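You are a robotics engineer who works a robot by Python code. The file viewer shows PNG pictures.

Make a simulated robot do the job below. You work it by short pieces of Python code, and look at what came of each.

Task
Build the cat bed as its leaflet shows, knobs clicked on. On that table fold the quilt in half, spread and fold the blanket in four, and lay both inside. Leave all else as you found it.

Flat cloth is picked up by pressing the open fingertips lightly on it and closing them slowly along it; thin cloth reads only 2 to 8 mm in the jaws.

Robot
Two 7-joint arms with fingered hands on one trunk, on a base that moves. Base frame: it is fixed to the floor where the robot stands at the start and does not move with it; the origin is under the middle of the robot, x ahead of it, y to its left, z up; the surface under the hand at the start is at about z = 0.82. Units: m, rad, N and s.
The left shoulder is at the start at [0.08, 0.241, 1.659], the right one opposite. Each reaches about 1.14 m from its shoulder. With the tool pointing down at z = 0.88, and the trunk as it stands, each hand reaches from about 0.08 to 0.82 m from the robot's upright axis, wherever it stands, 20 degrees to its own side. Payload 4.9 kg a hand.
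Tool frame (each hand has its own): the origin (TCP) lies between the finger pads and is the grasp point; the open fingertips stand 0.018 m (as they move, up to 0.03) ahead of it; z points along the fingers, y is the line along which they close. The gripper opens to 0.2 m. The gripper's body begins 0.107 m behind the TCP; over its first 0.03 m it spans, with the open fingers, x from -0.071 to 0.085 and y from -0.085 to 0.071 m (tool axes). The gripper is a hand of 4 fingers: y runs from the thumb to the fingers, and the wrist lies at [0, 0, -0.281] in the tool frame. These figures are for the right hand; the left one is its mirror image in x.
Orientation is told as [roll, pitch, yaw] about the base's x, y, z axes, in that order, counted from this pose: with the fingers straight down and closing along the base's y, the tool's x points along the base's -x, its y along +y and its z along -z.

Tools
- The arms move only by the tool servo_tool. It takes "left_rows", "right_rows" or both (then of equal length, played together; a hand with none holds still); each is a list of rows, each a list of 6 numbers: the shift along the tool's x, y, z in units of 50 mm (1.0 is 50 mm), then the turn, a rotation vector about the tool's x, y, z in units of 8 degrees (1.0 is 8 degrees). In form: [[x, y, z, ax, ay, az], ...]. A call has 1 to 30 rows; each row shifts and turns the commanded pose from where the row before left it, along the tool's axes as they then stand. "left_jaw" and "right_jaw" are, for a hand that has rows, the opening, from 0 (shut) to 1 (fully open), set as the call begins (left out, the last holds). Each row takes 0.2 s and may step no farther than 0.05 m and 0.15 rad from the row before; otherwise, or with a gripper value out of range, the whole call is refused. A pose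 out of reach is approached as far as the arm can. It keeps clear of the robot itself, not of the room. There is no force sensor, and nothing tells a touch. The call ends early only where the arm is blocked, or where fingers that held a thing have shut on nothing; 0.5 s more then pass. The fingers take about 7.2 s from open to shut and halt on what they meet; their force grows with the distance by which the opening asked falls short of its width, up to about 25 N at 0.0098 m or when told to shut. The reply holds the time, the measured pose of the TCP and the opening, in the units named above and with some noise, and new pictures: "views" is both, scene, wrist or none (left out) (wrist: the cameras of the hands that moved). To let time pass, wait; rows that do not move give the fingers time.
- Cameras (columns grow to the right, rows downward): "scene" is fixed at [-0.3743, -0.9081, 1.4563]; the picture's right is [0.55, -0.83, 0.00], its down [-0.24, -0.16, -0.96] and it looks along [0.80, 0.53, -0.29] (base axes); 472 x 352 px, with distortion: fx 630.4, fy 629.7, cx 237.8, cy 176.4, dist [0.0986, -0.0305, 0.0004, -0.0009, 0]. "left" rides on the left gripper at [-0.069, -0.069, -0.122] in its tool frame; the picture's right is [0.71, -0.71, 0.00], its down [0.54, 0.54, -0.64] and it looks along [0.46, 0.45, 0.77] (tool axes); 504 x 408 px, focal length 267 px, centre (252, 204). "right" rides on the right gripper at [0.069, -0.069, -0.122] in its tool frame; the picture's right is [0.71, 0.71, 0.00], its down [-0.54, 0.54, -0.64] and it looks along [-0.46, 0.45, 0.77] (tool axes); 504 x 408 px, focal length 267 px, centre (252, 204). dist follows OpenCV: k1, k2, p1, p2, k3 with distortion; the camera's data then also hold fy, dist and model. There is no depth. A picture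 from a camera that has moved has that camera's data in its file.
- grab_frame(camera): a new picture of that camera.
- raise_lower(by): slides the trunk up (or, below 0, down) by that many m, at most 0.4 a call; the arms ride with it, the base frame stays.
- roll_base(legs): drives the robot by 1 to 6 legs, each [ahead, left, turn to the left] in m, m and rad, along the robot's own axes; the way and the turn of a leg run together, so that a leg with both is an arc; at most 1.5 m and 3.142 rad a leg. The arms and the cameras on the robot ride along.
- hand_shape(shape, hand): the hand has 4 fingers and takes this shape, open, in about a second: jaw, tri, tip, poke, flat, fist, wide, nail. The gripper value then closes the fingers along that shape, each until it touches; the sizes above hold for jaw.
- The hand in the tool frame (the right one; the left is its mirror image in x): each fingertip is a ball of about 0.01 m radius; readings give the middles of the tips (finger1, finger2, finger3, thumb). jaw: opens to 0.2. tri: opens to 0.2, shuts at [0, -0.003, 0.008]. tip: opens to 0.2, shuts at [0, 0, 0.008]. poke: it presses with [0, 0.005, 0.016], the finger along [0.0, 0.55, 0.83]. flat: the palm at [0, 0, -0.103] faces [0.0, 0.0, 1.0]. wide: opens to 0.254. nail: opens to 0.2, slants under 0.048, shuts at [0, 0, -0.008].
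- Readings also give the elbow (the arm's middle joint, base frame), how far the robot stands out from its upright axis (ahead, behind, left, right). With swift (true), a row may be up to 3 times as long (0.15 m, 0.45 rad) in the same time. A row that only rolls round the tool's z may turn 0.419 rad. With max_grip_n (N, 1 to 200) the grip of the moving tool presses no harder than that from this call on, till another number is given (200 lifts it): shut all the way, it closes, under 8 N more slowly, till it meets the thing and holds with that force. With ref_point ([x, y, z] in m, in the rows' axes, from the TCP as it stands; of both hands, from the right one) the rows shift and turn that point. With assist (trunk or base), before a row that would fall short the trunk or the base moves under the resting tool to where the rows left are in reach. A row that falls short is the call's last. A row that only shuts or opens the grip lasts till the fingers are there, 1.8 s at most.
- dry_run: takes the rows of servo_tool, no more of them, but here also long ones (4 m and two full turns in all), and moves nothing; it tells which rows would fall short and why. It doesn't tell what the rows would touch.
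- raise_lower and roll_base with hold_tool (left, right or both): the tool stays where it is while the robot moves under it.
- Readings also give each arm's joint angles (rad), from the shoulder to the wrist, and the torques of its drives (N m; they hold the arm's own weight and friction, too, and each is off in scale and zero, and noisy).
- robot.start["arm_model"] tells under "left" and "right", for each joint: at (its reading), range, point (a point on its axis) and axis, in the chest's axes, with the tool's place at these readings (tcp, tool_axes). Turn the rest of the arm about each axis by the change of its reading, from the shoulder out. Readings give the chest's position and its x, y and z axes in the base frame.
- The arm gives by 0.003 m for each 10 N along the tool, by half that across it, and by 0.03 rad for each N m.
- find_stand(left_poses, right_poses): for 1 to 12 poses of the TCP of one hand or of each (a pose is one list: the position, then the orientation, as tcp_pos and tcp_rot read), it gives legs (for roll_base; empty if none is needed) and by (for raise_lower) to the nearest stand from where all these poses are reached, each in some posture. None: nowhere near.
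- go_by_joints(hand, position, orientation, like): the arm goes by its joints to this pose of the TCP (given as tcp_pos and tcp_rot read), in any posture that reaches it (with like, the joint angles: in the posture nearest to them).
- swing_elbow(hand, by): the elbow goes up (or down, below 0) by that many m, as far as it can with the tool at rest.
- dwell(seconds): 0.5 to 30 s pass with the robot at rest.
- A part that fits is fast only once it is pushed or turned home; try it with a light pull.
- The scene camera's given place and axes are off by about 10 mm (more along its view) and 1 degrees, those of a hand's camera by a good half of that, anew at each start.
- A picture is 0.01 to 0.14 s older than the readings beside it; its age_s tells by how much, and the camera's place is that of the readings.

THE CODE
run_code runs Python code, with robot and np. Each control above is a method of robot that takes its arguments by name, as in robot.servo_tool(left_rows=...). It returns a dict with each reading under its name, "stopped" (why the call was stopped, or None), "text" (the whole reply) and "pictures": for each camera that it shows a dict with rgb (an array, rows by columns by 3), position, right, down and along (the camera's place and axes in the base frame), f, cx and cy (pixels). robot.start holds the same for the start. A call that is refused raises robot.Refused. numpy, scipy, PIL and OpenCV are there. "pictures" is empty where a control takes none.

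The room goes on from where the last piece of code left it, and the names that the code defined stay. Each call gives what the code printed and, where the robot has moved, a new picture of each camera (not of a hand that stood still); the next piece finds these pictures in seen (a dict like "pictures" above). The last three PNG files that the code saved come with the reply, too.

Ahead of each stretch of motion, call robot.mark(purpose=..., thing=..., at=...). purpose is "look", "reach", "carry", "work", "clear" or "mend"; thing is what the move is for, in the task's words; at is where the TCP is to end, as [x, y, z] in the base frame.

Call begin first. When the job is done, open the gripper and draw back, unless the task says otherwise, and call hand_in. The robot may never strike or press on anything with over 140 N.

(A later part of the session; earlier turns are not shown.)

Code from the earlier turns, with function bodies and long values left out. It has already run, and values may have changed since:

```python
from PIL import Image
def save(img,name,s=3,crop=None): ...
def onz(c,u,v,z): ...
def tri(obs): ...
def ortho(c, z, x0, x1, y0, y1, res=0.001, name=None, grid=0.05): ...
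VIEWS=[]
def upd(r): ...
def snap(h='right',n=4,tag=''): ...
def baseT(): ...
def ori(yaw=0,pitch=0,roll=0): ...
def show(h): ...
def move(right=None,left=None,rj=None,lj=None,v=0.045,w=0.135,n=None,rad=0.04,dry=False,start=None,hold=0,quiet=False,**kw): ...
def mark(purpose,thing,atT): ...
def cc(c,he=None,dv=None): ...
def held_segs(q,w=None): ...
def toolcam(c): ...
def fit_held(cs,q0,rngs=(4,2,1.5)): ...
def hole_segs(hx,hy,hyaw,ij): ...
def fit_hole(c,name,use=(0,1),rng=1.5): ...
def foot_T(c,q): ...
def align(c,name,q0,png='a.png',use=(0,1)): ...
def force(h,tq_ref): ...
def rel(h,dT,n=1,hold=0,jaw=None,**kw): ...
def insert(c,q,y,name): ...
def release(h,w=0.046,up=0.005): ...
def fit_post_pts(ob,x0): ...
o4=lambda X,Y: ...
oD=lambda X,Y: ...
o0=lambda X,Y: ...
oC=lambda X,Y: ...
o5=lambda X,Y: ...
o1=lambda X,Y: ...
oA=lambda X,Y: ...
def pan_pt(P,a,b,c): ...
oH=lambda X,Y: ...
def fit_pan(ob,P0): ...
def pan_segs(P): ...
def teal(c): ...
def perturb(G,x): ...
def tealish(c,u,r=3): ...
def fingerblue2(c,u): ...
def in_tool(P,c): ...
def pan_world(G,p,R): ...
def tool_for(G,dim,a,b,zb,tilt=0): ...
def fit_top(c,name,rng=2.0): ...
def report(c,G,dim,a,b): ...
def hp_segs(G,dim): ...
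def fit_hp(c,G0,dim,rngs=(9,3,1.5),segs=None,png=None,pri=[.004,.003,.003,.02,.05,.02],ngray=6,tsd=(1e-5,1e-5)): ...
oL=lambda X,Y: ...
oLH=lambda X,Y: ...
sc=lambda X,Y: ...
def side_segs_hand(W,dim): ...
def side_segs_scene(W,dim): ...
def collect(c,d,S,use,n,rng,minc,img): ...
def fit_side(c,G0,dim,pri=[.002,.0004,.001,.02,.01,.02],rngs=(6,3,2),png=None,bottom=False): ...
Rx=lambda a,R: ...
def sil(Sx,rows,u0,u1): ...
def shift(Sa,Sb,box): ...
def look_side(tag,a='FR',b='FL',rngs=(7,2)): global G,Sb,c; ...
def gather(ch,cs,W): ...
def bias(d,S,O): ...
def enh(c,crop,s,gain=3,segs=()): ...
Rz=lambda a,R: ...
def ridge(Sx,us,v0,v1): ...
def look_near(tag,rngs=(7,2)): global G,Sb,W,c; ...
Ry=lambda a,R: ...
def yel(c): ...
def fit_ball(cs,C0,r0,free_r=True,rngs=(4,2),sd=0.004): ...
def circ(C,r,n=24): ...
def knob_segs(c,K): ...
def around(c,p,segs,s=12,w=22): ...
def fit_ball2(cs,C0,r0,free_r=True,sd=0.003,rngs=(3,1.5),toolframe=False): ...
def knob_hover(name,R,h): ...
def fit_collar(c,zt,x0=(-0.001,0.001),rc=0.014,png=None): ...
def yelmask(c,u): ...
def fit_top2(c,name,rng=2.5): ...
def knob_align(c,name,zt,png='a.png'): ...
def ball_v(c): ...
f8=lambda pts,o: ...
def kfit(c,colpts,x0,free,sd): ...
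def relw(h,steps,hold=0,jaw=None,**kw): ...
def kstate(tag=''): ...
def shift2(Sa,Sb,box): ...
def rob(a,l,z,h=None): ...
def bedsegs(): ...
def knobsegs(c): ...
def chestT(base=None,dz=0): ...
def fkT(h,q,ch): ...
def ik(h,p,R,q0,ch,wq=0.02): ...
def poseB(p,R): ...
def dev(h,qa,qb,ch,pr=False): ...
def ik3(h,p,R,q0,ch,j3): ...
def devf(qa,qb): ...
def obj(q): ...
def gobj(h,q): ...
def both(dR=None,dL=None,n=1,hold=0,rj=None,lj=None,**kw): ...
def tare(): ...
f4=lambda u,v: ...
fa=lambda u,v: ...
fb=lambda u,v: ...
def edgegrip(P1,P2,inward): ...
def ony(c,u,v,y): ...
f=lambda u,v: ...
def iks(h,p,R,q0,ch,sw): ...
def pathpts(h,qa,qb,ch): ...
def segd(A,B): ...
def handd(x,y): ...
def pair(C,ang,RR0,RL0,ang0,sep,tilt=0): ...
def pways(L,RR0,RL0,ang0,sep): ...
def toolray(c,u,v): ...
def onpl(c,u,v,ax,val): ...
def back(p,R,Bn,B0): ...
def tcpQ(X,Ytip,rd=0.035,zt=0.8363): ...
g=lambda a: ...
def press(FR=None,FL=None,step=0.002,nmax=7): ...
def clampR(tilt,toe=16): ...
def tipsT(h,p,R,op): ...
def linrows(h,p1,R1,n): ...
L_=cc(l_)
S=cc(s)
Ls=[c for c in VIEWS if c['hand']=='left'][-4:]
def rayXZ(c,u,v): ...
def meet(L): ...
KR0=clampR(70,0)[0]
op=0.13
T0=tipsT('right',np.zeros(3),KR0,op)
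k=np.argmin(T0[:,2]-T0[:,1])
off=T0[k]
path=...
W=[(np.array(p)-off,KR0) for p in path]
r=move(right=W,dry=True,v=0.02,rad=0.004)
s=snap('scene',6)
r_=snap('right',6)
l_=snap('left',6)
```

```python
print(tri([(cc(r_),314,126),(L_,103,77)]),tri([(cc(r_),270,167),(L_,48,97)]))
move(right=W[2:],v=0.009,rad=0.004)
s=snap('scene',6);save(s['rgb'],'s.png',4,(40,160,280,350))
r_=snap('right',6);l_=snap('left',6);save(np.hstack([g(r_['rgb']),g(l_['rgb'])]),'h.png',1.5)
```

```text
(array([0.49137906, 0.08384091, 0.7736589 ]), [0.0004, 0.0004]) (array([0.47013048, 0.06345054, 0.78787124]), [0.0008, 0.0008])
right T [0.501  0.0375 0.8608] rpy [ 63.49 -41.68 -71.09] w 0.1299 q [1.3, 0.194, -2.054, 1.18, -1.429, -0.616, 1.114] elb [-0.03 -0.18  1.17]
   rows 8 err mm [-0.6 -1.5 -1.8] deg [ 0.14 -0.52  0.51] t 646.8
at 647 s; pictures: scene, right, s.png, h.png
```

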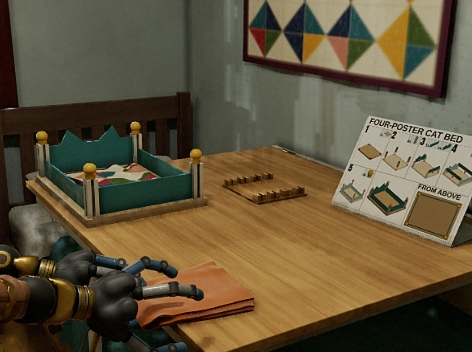

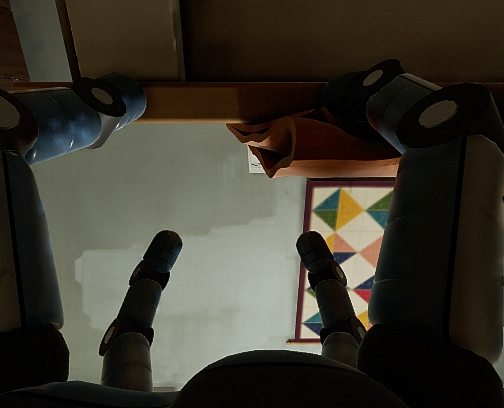

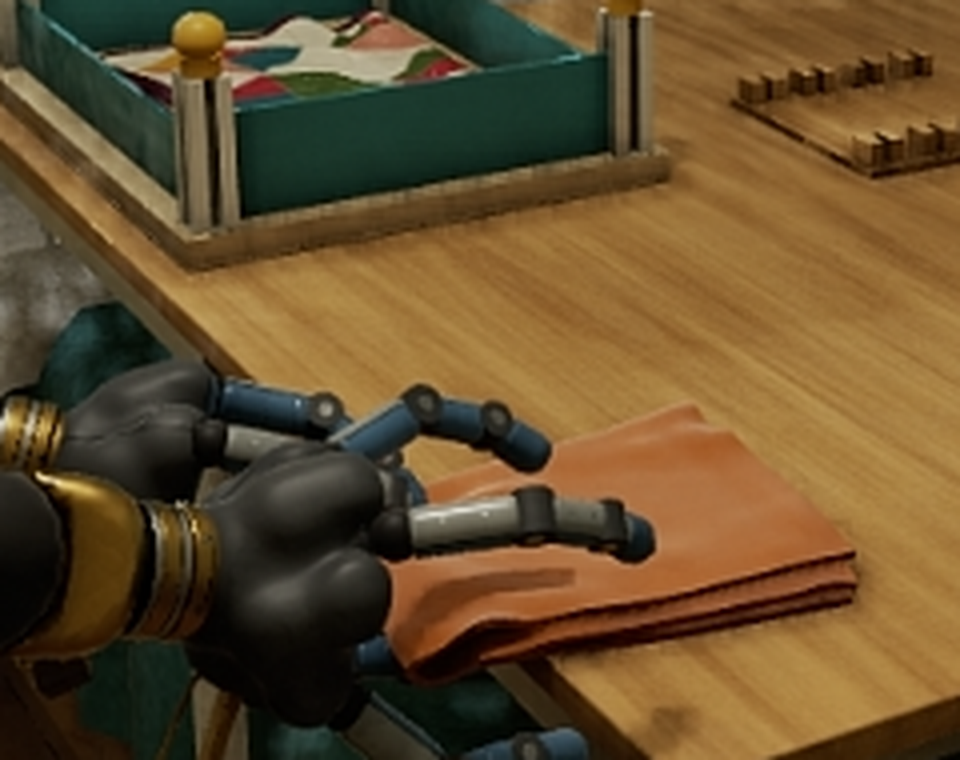

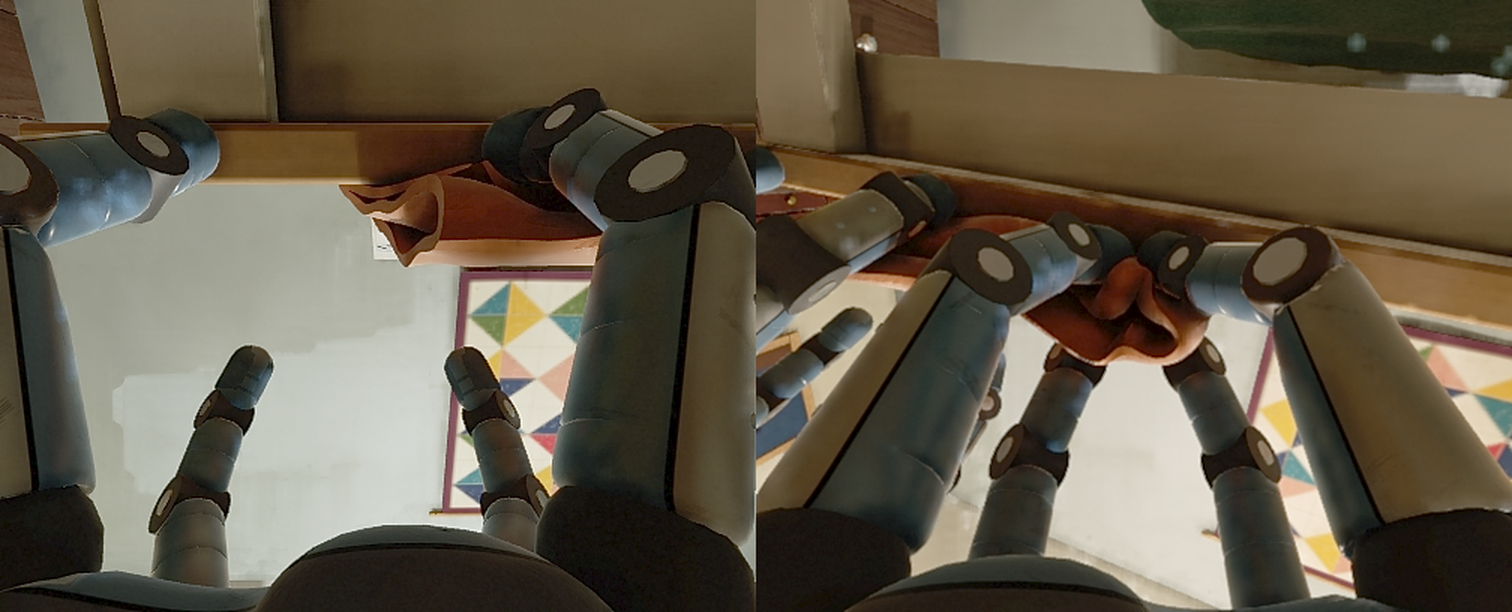

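```python
KR=clampR(70,16)[0];T1=tipsT('right',np.zeros(3),KR,0.016);b3=np.array([0.487,0.092,0.812])-T1[k];print(b3,(T1+b3).round(3).tolist())
rows=linrows('right',b3,KR,20);r=robot.dry_run(right_rows=rows);print(r['text'][:200])
if 'every row' in r['text']:
    r=upd(robot.servo_tool(right_rows=rows+[[0.]*6]*4,right_jaw=0.0));print(r['stopped'],r['right_fingertips']);show('right');show('left')
s=snap('scene',6);save(s['rgb'],'s.png',4,(40,160,280,350))
r_=snap('right',6);l_=snap('left',6);save(np.hstack([g(r_['rgb']),g(l_['rgb'])]),'h.png',1.5)
```

```text
[0.4874236  0.07756004 0.8253906 ] [[0.487, 0.092, 0.812], [0.496, 0.092, 0.836], [0.502, 0.068, 0.834], [0.494, 0.068, 0.81]]
every row is in reach
right fingertips at the last pose, as now bent (base frame): [[0.477, -0.062, 0.779], [0.51, -0.077, 0.879], [0.495, -0.18, 0.868], [0.462, -0.166, 0.769]]
None [[0.0129, -0.0019, 0.0089], [-0.0029, 0.0212, 0.0088], [-0.0182, 0.0053, 0.0083], [-0.0005, -0.0081, 0.0065]]
right T [0.4884 0.0782 0.8268] rpy [ 66.4  -36.79 -58.72] w 0.007 q [1.014, 0.318, -1.997, 1.044, -1.672, -0.52, 1.587] elb [ 0.01 -0.21  1.18]
left T [0.488  0.1895 0.8296] rpy [  67.14   36.   -124.5 ] w 0.0148 q [1.018, 0.447, -2.136, 1.07, -1.653, -0.545, 1.726] elb [0.04 0.49 1.2 ]
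at 652 s; pictures: scene, right, s.png, h.png
```

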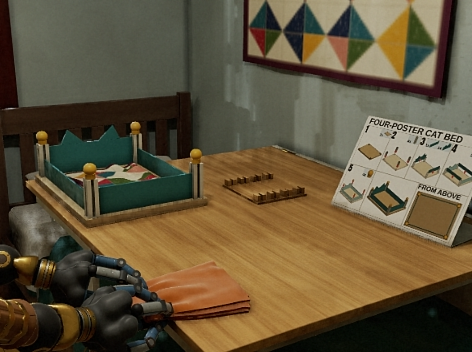

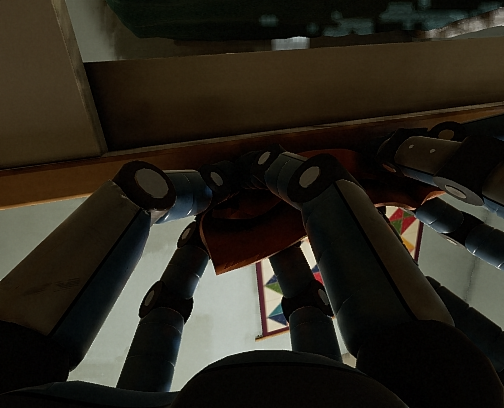

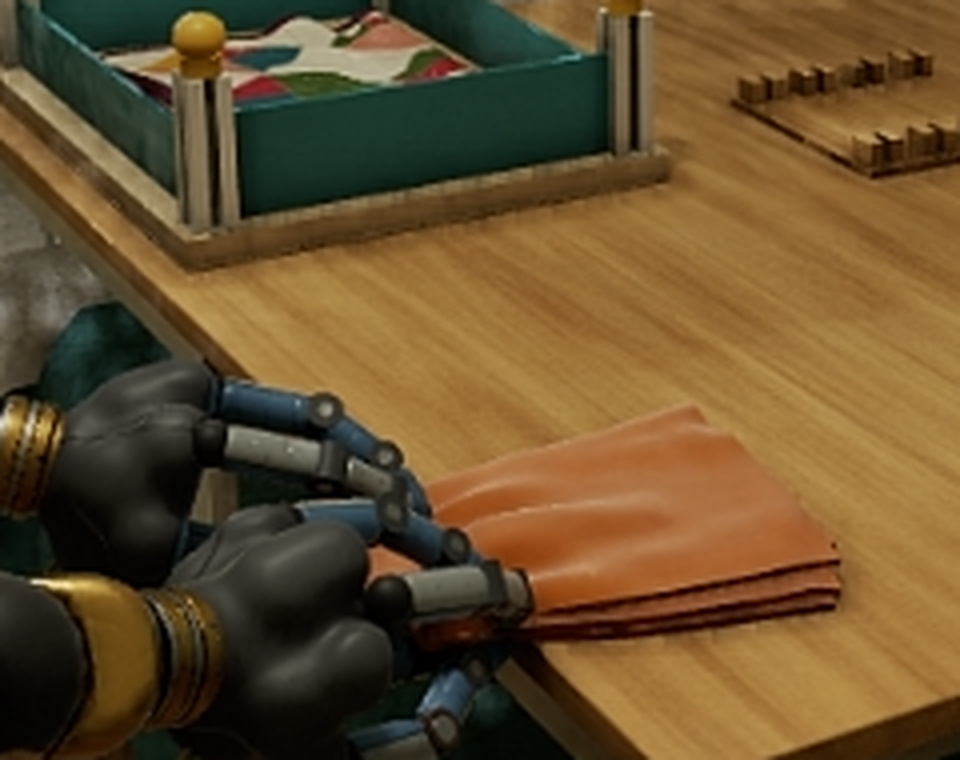

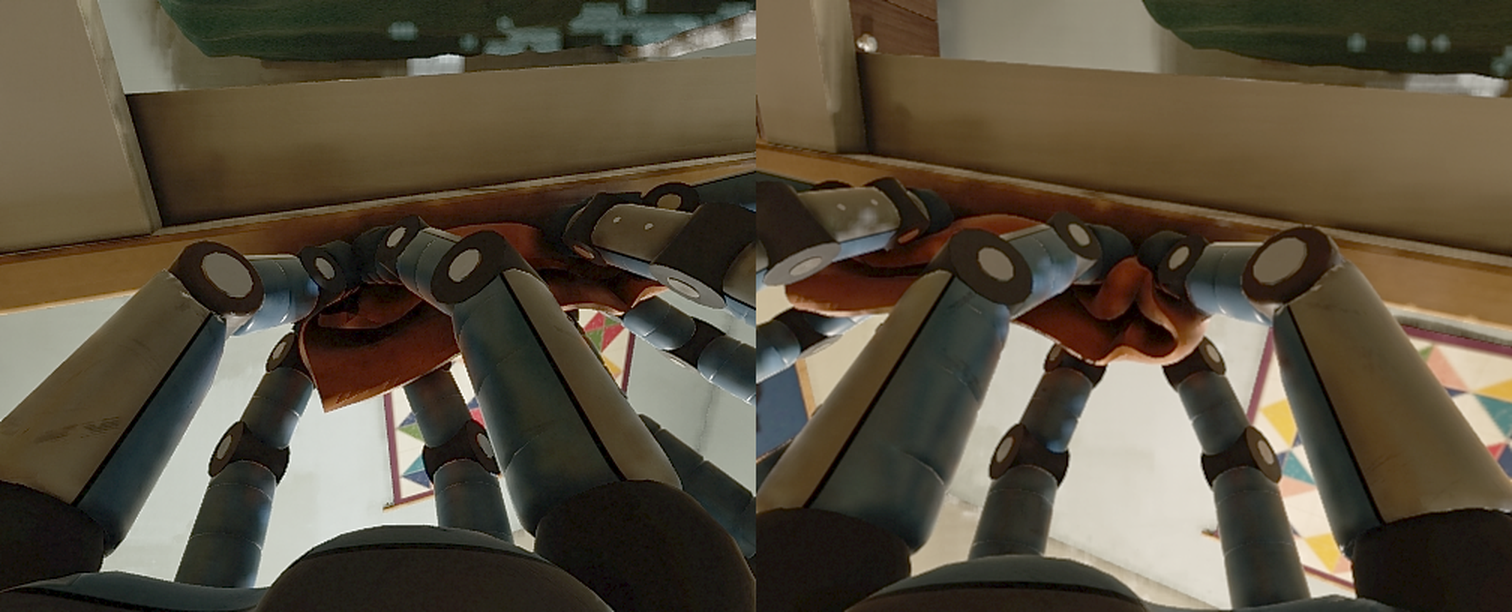

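```python
KR00=Rx(16,ori(-45,0,0));KL00=Rx(-20,ori(225,0,0));SB=0.119;YB=0.134
L=[([0.49,YB,0.865],90,62),([0.53,YB,0.94],90,45),([0.60,YB,1.02],90,25),([0.66,YB,1.085],90,8)]
wR,wL=pways(L,KR00,KL00,90,SB)
r=move(right=wR,left=wL,dry=True,v=0.025)
if 'every row' in r['text']:
    mark('mend','blanket',wR[-1][0]);move(right=wR,left=wL,v=0.025,hold=3)
s=snap('scene',6);save(s['rgb'],'s.png',4,(110,110,350,330))
r_=snap('right',6);l_=snap('left',6);save(np.hstack([g(r_['rgb']),g(l_['rgb'])]),'h.png',1.5)
```

```text
15 rows: every row is in reach
left fingertips at the last pose, as now bent (base frame): [[0.667, -0.091, 1.077], [0.692, -0.101, 1.081], [0.7, -0.084, 1.075], [0.677, -0.073, 1.07]]
right fingertips at the last pose, as now bent (base frame): [[0.632, -0.179, 1.076], [0.658, -0.184, 1.08], [0.651, -0.206, 1.075], [0.631, -0.193, 1.074]]
right T [0.6619 0.0767 1.082 ] rpy [ 16.96   5.49 -43.09] w 0.0059 q [0.389, 1.196, -1.646, 1.084, 1.405, -1.058, -0.11] elb [ 0.32 -0.24  1.45]
   rows 18 err mm [ 1.9  2.2 -3. ] deg [-0.    0.09 -0.02] t 655.7
left T [0.6606 0.1918 1.0822] rpy [  20.33   -7.86 -137.68] w 0.0148 q [0.394, 1.443, -2.096, 1.119, 1.95, -0.726, -0.246] elb [0.34 0.5  1.54]
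   rows 18 err mm [ 0.6 -1.7 -2.8] deg [-0.11 -0.43  0.21] t 655.7
at 657 s; pictures: scene, right, left, s.png, h.png
```

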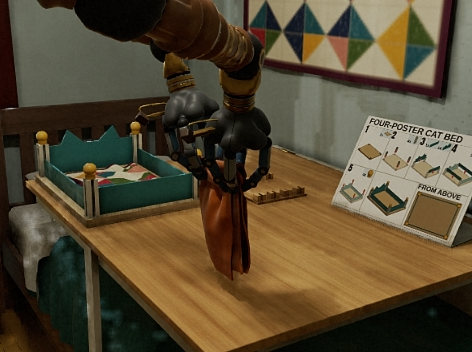

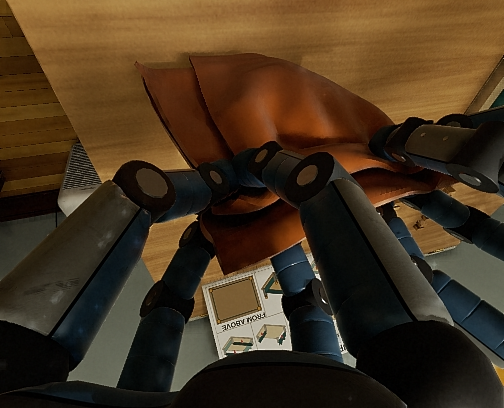

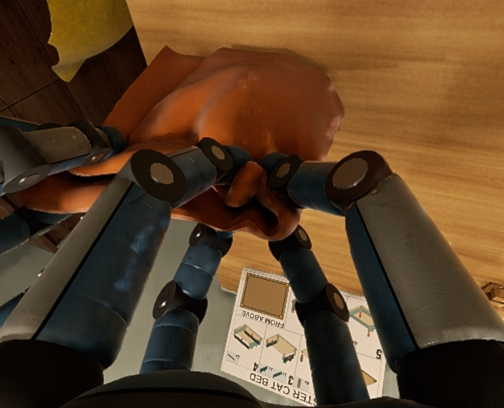

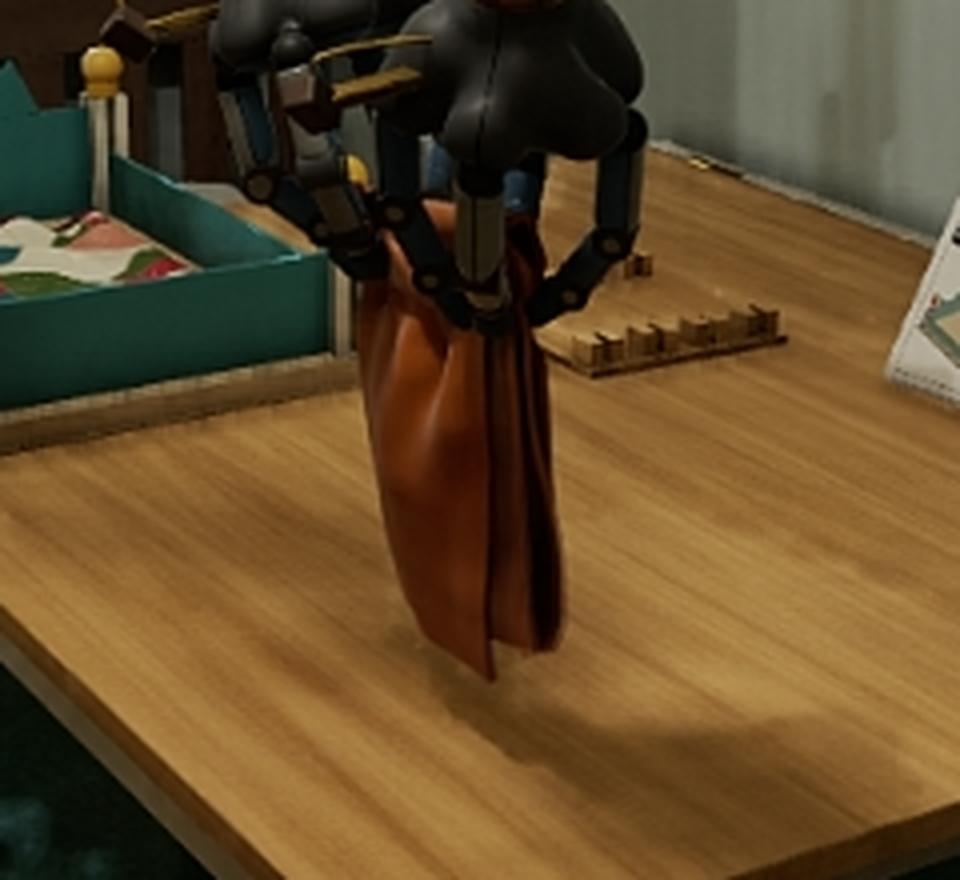

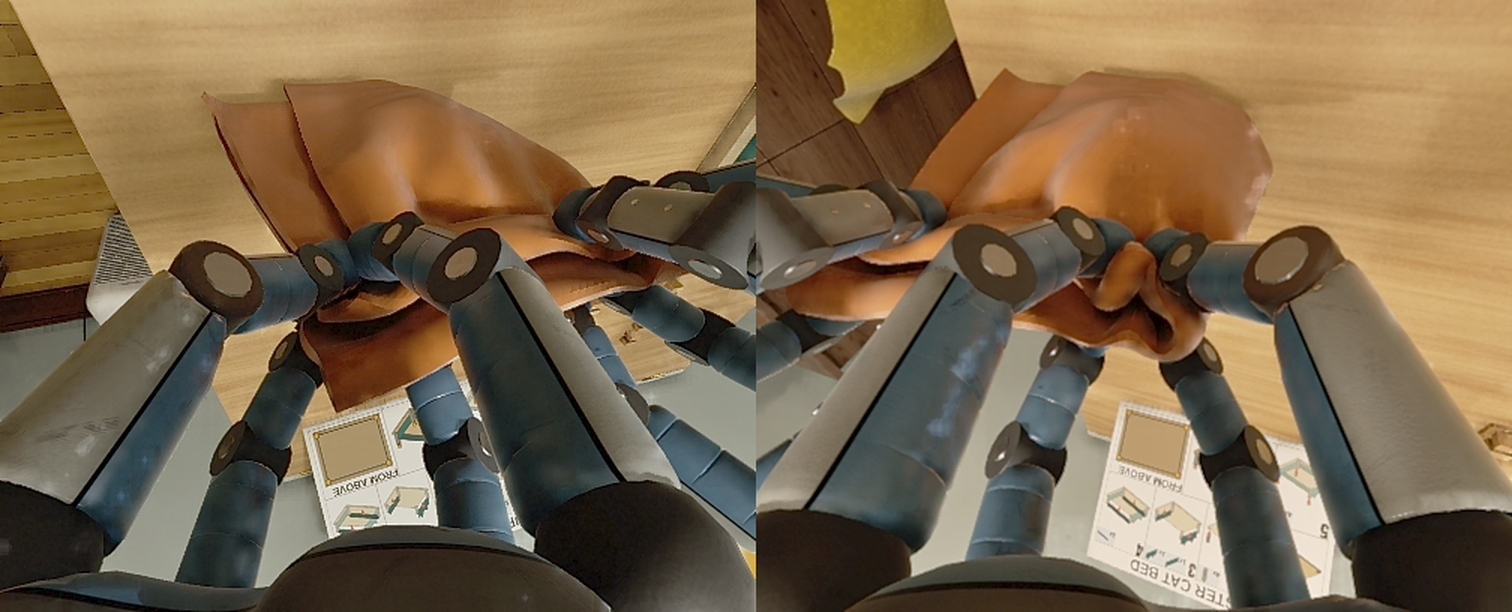

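```python
S,R_,L_=cc(s),cc(r_),cc(l_)
print('L1',tri([(S,232.9,279.8),(R_,189.5,56)]))
print('L2',tri([(S,243.3,273),(R_,136,62),(L_,166,45)]))
print('crease bottom',[ony(S,110+415/4,110+622/4,y).round(3).tolist() for y in(0.2,0.22,0.24)],[onz(L_,335,85,z).round(3).tolist() for z in(0.87,0.9)])
save(np.hstack([g(r_['rgb'])[30:230,110:430],g(l_['rgb'])[30:230,60:380]]),'h.png',2.4)
save(g(s['rgb']),'s.png',8,(180,165,275,295))
```

```text
L1 (array([0.66156901, 0.07690237, 0.86691919]), [0.0024, 0.0024])
L2 (array([0.64995407, 0.02421371, 0.9049984 ]), [0.0061, 0.0015, 0.0046])
crease bottom [[0.688, 0.2, 0.845], [0.699, 0.22, 0.834], [0.711, 0.24, 0.823]] [[0.685, 0.214, 0.87], [0.672, 0.215, 0.9]]
at 657 s; pictures: h.png, s.png
```

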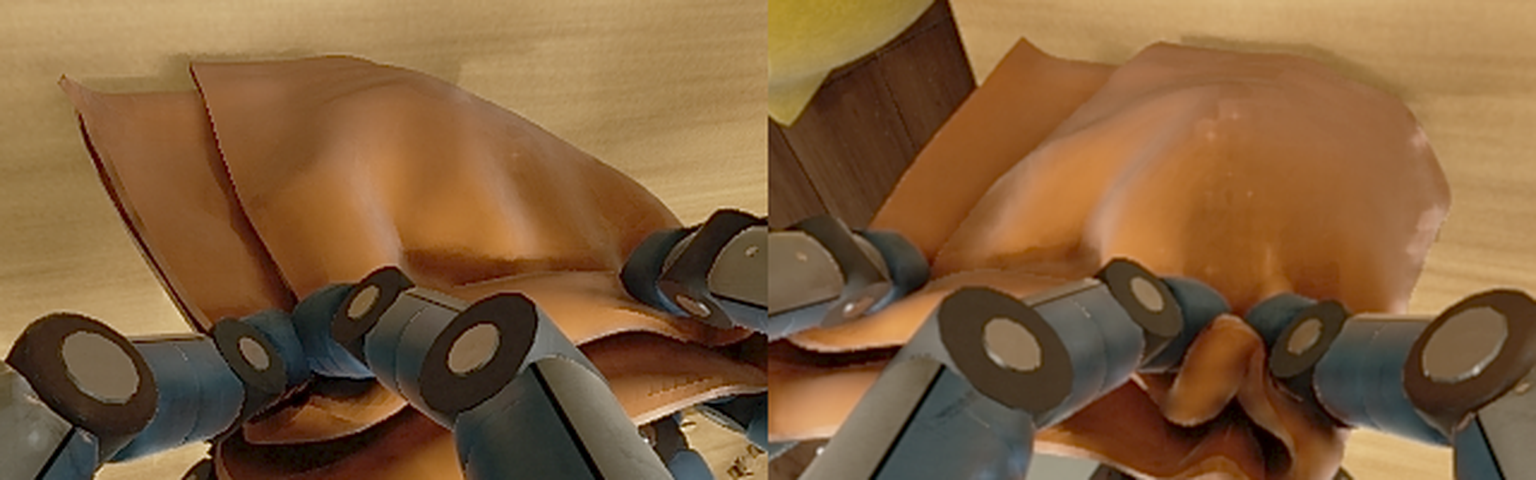

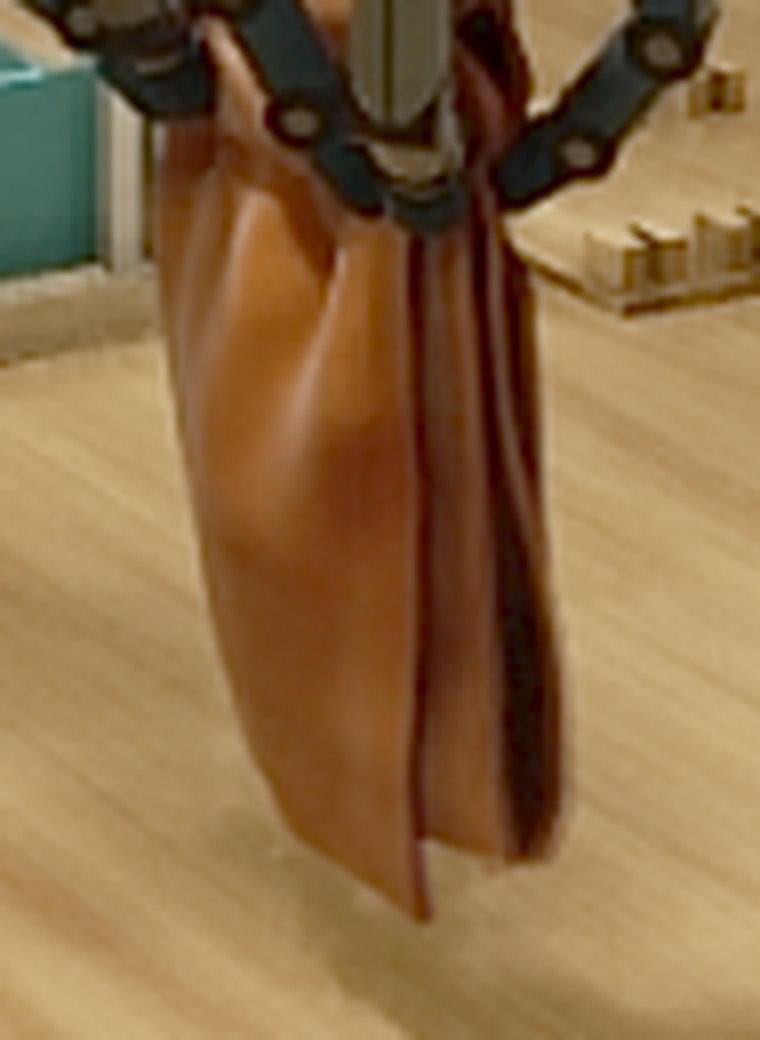

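```python
mark('mend','blanket',[0.80,0.075,0.875])
r=upd(robot.roll_base(legs=[[0.34,0.0,0.0]],hold_tool='both'));print(r['stopped'],r['t'],np.round(baseT(),3));show('right');show('left')
L=[([0.60,YB,1.08],90,4),([0.59,YB,1.06],90,0),([0.63,YB,1.03],90,-4),([0.69,YB,0.985],90,-10),([0.755,YB,0.93],90,-17),([0.805,YB,0.875],90,-24)]
wR,wL=pways(L,KR00,KL00,90,SB)
r=move(right=wR,left=wL,dry=True,v=0.022,rad=0.02)
```

```text
None 664.4 [ 0.186  0.122 -0.019]
right T [0.6673 0.077  1.0811] rpy [ 16.8    5.66 -43.08] w 0.0059 q [0.878, 1.126, -2.042, 2.192, 0.834, -1.194, 0.668] elb [ 0.54 -0.4   1.4 ]
left T [0.6665 0.192  1.081 ] rpy [  20.22   -8.15 -137.62] w 0.0148 q [0.693, 1.573, -2.335, 2.213, 0.768, -0.663, 1.068] elb [0.62 0.62 1.59]
19 rows: every row is in reach
left fingertips at the last pose, as now bent (base frame): [[0.794, -0.143, 0.879], [0.815, -0.154, 0.87], [0.824, -0.137, 0.865], [0.802, -0.125, 0.871]]
right fingertips at the last pose, as now bent (base frame): [[0.757, -0.235, 0.876], [0.781, -0.239, 0.868], [0.773, -0.258, 0.863], [0.756, -0.248, 0.871]]
at 665 s; pictures: scene, right, left
```

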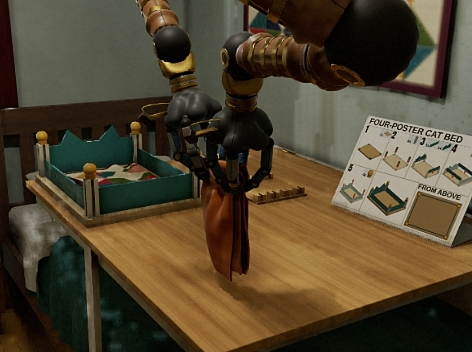

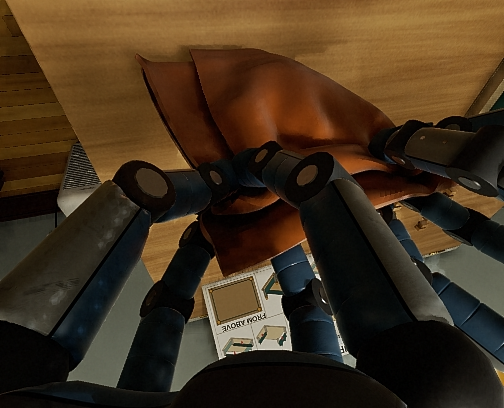

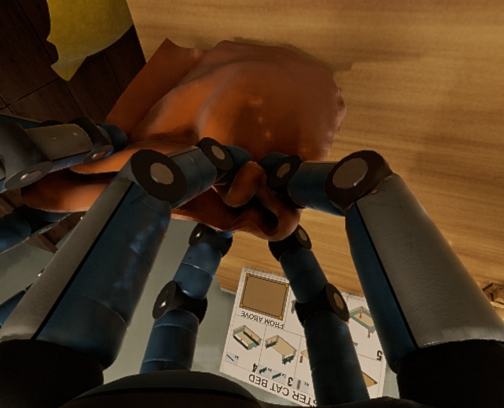

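```python
L=[([0.605,YB,1.08],90,2),([0.595,YB,1.06],90,-5),([0.63,YB,1.025],90,-10),([0.675,YB,0.995],90,-14),([0.72,YB,0.968],90,-17)]
wR,wL=pways(L,KR00,KL00,90,SB)
r=move(right=wR,left=wL,dry=True,v=0.02,rad=0.02)
if 'every row' in r['text']: move(right=wR,left=wL,v=0.02,rad=0.02)
s=snap('scene',6);save(s['rgb'],'s.png',4,(110,140,350,340))
r_=snap('right',6);l_=snap('left',6);save(np.hstack([g(r_['rgb']),g(l_['rgb'])]),'h.png',1.5)
```

```text
14 rows: every row is in reach
left fingertips at the last pose, as now bent (base frame): [[0.716, -0.109, 0.97], [0.738, -0.121, 0.965], [0.747, -0.103, 0.959], [0.725, -0.091, 0.963]]
right fingertips at the last pose, as now bent (base frame): [[0.679, -0.201, 0.967], [0.704, -0.205, 0.963], [0.697, -0.225, 0.957], [0.678, -0.214, 0.963]]
right T [0.7191 0.0765 0.9683] rpy [ -0.89  23.04 -47.46] w 0.0059 q [0.679, 1.026, -1.927, 1.569, 1.412, -1.173, 0.192] elb [ 0.58 -0.33  1.37]
   rows 14 err mm [-0.9  2.   0.3] deg [ 0.15 -0.33  0.06] t 670.0
left T [0.7184 0.1924 0.9689] rpy [   2.    -26.01 -132.3 ] w 0.0144 q [0.618, 1.299, -2.22, 1.59, 1.78, -0.799, 0.082] elb [0.63 0.58 1.47]
   rows 14 err mm [-1.6 -1.1  0.9] deg [-0.28 -0.27  0.23] t 670.0
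at 671 s; pictures: scene, right, left, s.png, h.png
```

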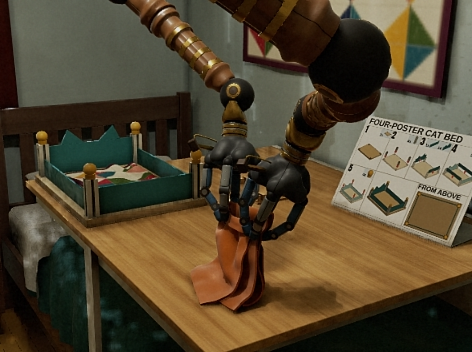

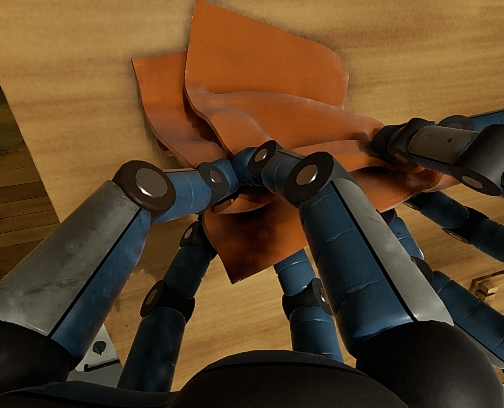

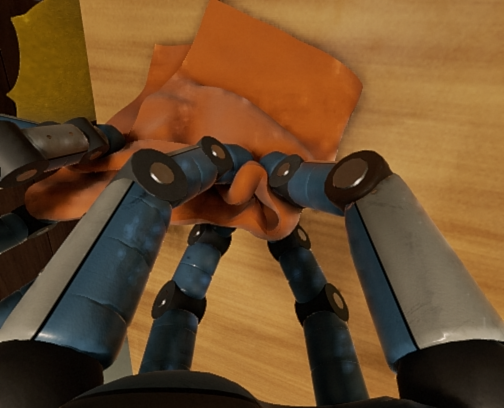

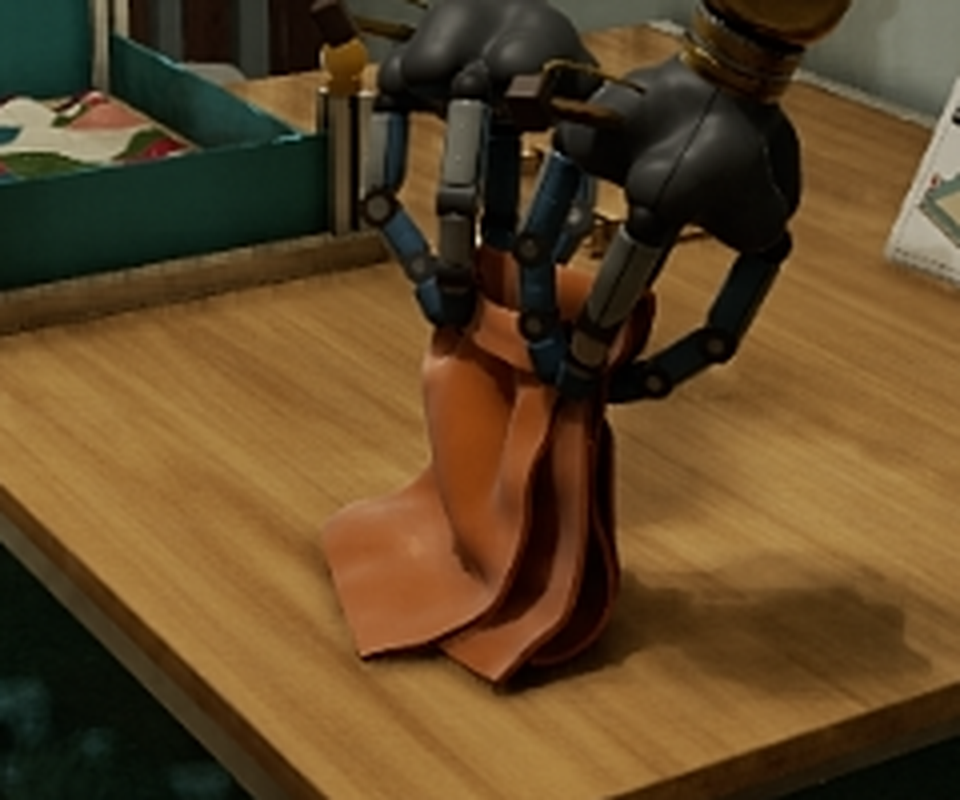

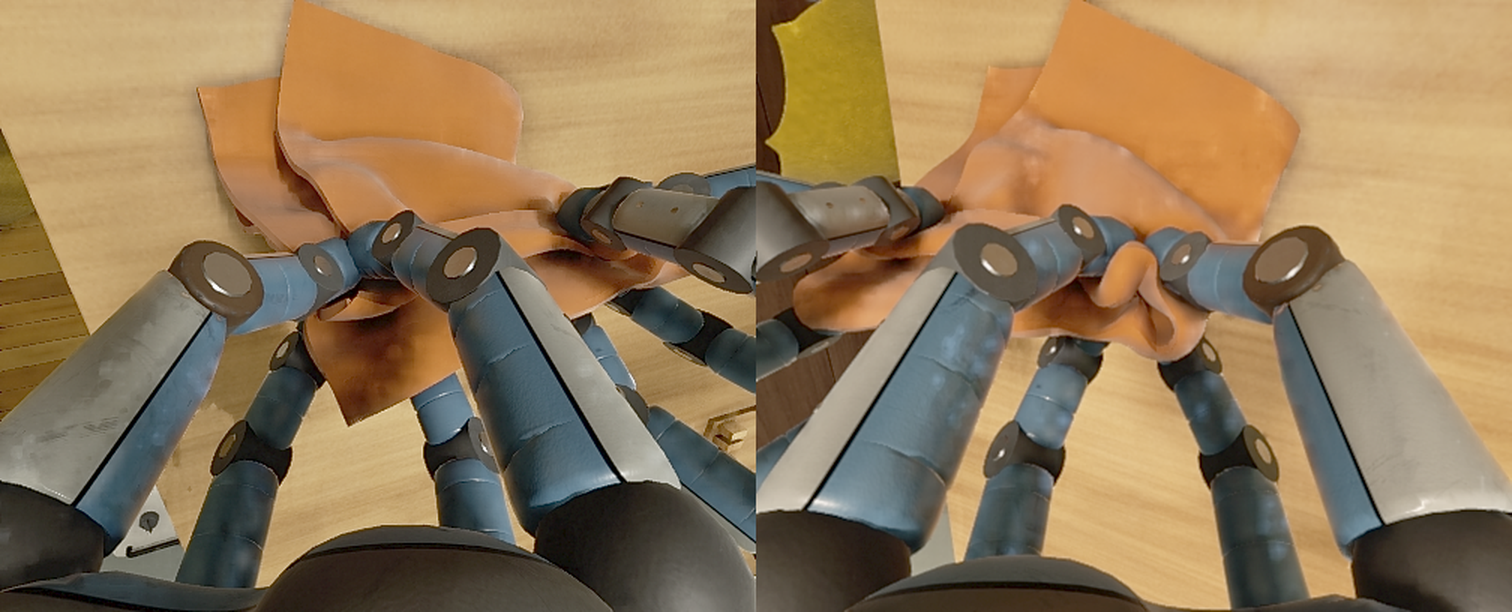

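```python
L=[([0.78,YB,0.945],90,-19),([0.83,YB,0.905],90,-20),([0.86,YB,0.868],90,-20)]
wR,wL=pways(L,KR00,KL00,90,SB+0.003)
r=move(right=wR,left=wL,dry=True,v=0.02,rad=0.02)
if 'every row' in r['text']: move(right=wR,left=wL,v=0.02,rad=0.02)
s=snap('scene',6);save(s['rgb'],'s.png',4,(150,140,390,340))
r_=snap('right',6);l_=snap('left',6);save(np.hstack([g(r_['rgb']),g(l_['rgb'])]),'h.png',1.5)
```

```text
11 rows: every row is in reach
left fingertips at the last pose, as now bent (base frame): [[0.845, -0.162, 0.871], [0.867, -0.173, 0.865], [0.876, -0.157, 0.859], [0.854, -0.144, 0.862]]
right fingertips at the last pose, as now bent (base frame): [[0.804, -0.259, 0.868], [0.83, -0.263, 0.862], [0.823, -0.282, 0.856], [0.805, -0.273, 0.863]]
right T [0.8601 0.0746 0.8662] rpy [ -3.96  25.42 -48.75] w 0.0059 q [0.12, 0.937, -1.592, 0.492, 1.686, -1.229, -0.457] elb [ 0.62 -0.12  1.35]
   rows 11 err mm [ 0.1  1.6 -1.8] deg [0.06 0.34 0.03] t 673.2
left T [0.8609 0.1931 0.8677] rpy [  -0.65  -27.99 -131.18] w 0.0144 q [0.22, 1.012, -1.915, 0.572, 2.035, -1.122, -0.529] elb [0.63 0.4  1.36]
   rows 11 err mm [ 0.9 -1.9 -0.3] deg [-0.18 -0.19  0.16] t 673.2
at 673 s; pictures: scene, right, left, s.png, h.png
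```

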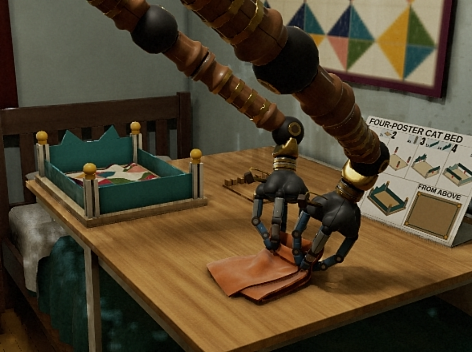

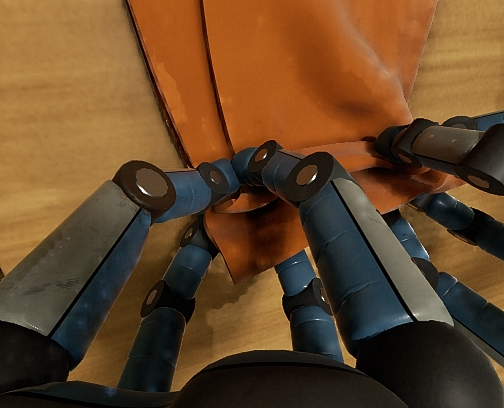

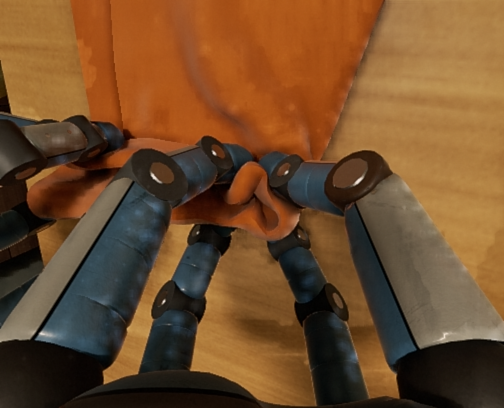

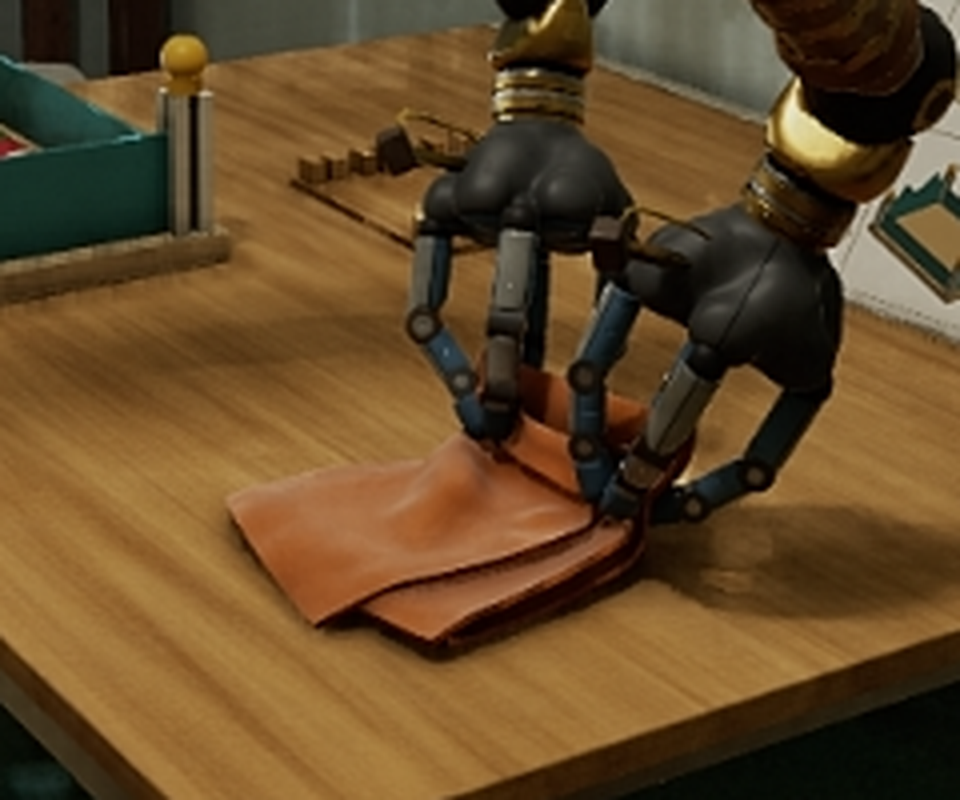

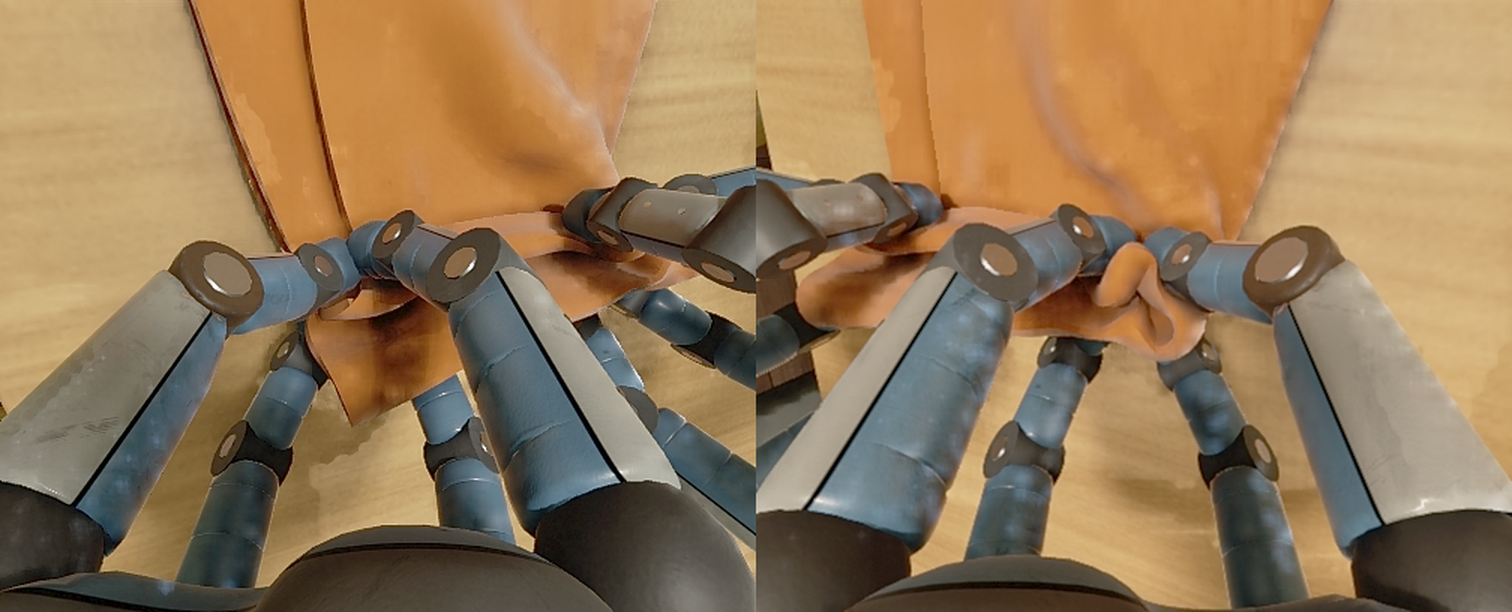

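```python
mark('clear','blanket',[0.87,0.05,0.95])
both([0.002,-0.008,0.004],[0.002,0.008,0.004],n=7,hold=3,rj=0.062,lj=0.062)
L=[([0.895,YB,0.885],90,-8),([0.905,YB,0.93],90,0),([0.80,YB,1.03],90,0)]
wR,wL=pways(L,KR00,KL00,90,0.15)
wR[-1]=(np.array([0.76,0.02,1.03]),Ry(8,Rx(5,ori(-45,0,0))));wL[-1]=(np.array([0.76,0.24,1.03]),Ry(8,Rx(-5,ori(225,0,0))))
r=move(right=wR,left=wL,dry=True,v=0.03,rad=0.02)
if 'every row' in r['text']: move(right=wR,left=wL,v=0.03,rad=0.02)
s=snap('scene',6);save(s['rgb'],'s.png',4,(150,140,390,340))
r_=snap('right',6);l_=snap('left',6)
a=ortho(cc(l_),0.828,0.6,0.98,-0.06,0.32,0.0005,grid=0.02);b=ortho(cc(r_),0.828,0.6,0.98,-0.06,0.32,0.0005,grid=0.02)
Image.fromarray(g(np.hstack([a,b])).astype(np.uint8)).save('o.png')
```

```text
right [0.8631 0.0635 0.8701] w 0.0632 F [-1.5  5.2 -7.1] tipz [0.008  0.0077 0.0078 0.0075]
left [0.8643 0.2043 0.8712] w 0.0632 F [-10.2  -8.1  -8.7] tipz [0.0078 0.0082 0.0091 0.008 ]
11 rows: every row is in reach
left fingertips at the last pose, as now bent (base frame): [[0.751, -0.094, 1.032], [0.804, -0.117, 1.024], [0.826, -0.062, 1.018], [0.773, -0.041, 1.027]]
right fingertips at the last pose, as now bent (base frame): [[0.686, -0.242, 1.032], [0.739, -0.265, 1.024], [0.715, -0.317, 1.019], [0.663, -0.295, 1.027]]
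right T [0.756  0.0189 1.0333] rpy [ -1.97   9.39 -45.53] w 0.0632 q [0.682, 1.225, -1.96, 1.737, 1.316, -1.239, 0.358] elb [ 0.61 -0.35  1.45]
   rows 11 err mm [-4.  -1.1  3.3] deg [ 0.29  0.01 -0.04] t 678.8
left T [0.7562 0.2395 1.0334] rpy [  -2.29   -9.36 -134.22] w 0.0632 q [0.541, 1.527, -2.251, 1.744, 1.585, -0.876, 0.379] elb [0.66 0.56 1.57]
   rows 11 err mm [-3.8 -0.5  3.4] deg [-0.04  0.21  0.23] t 678.8
at 679 s; pictures: scene, right, left, s.png, o.png
```

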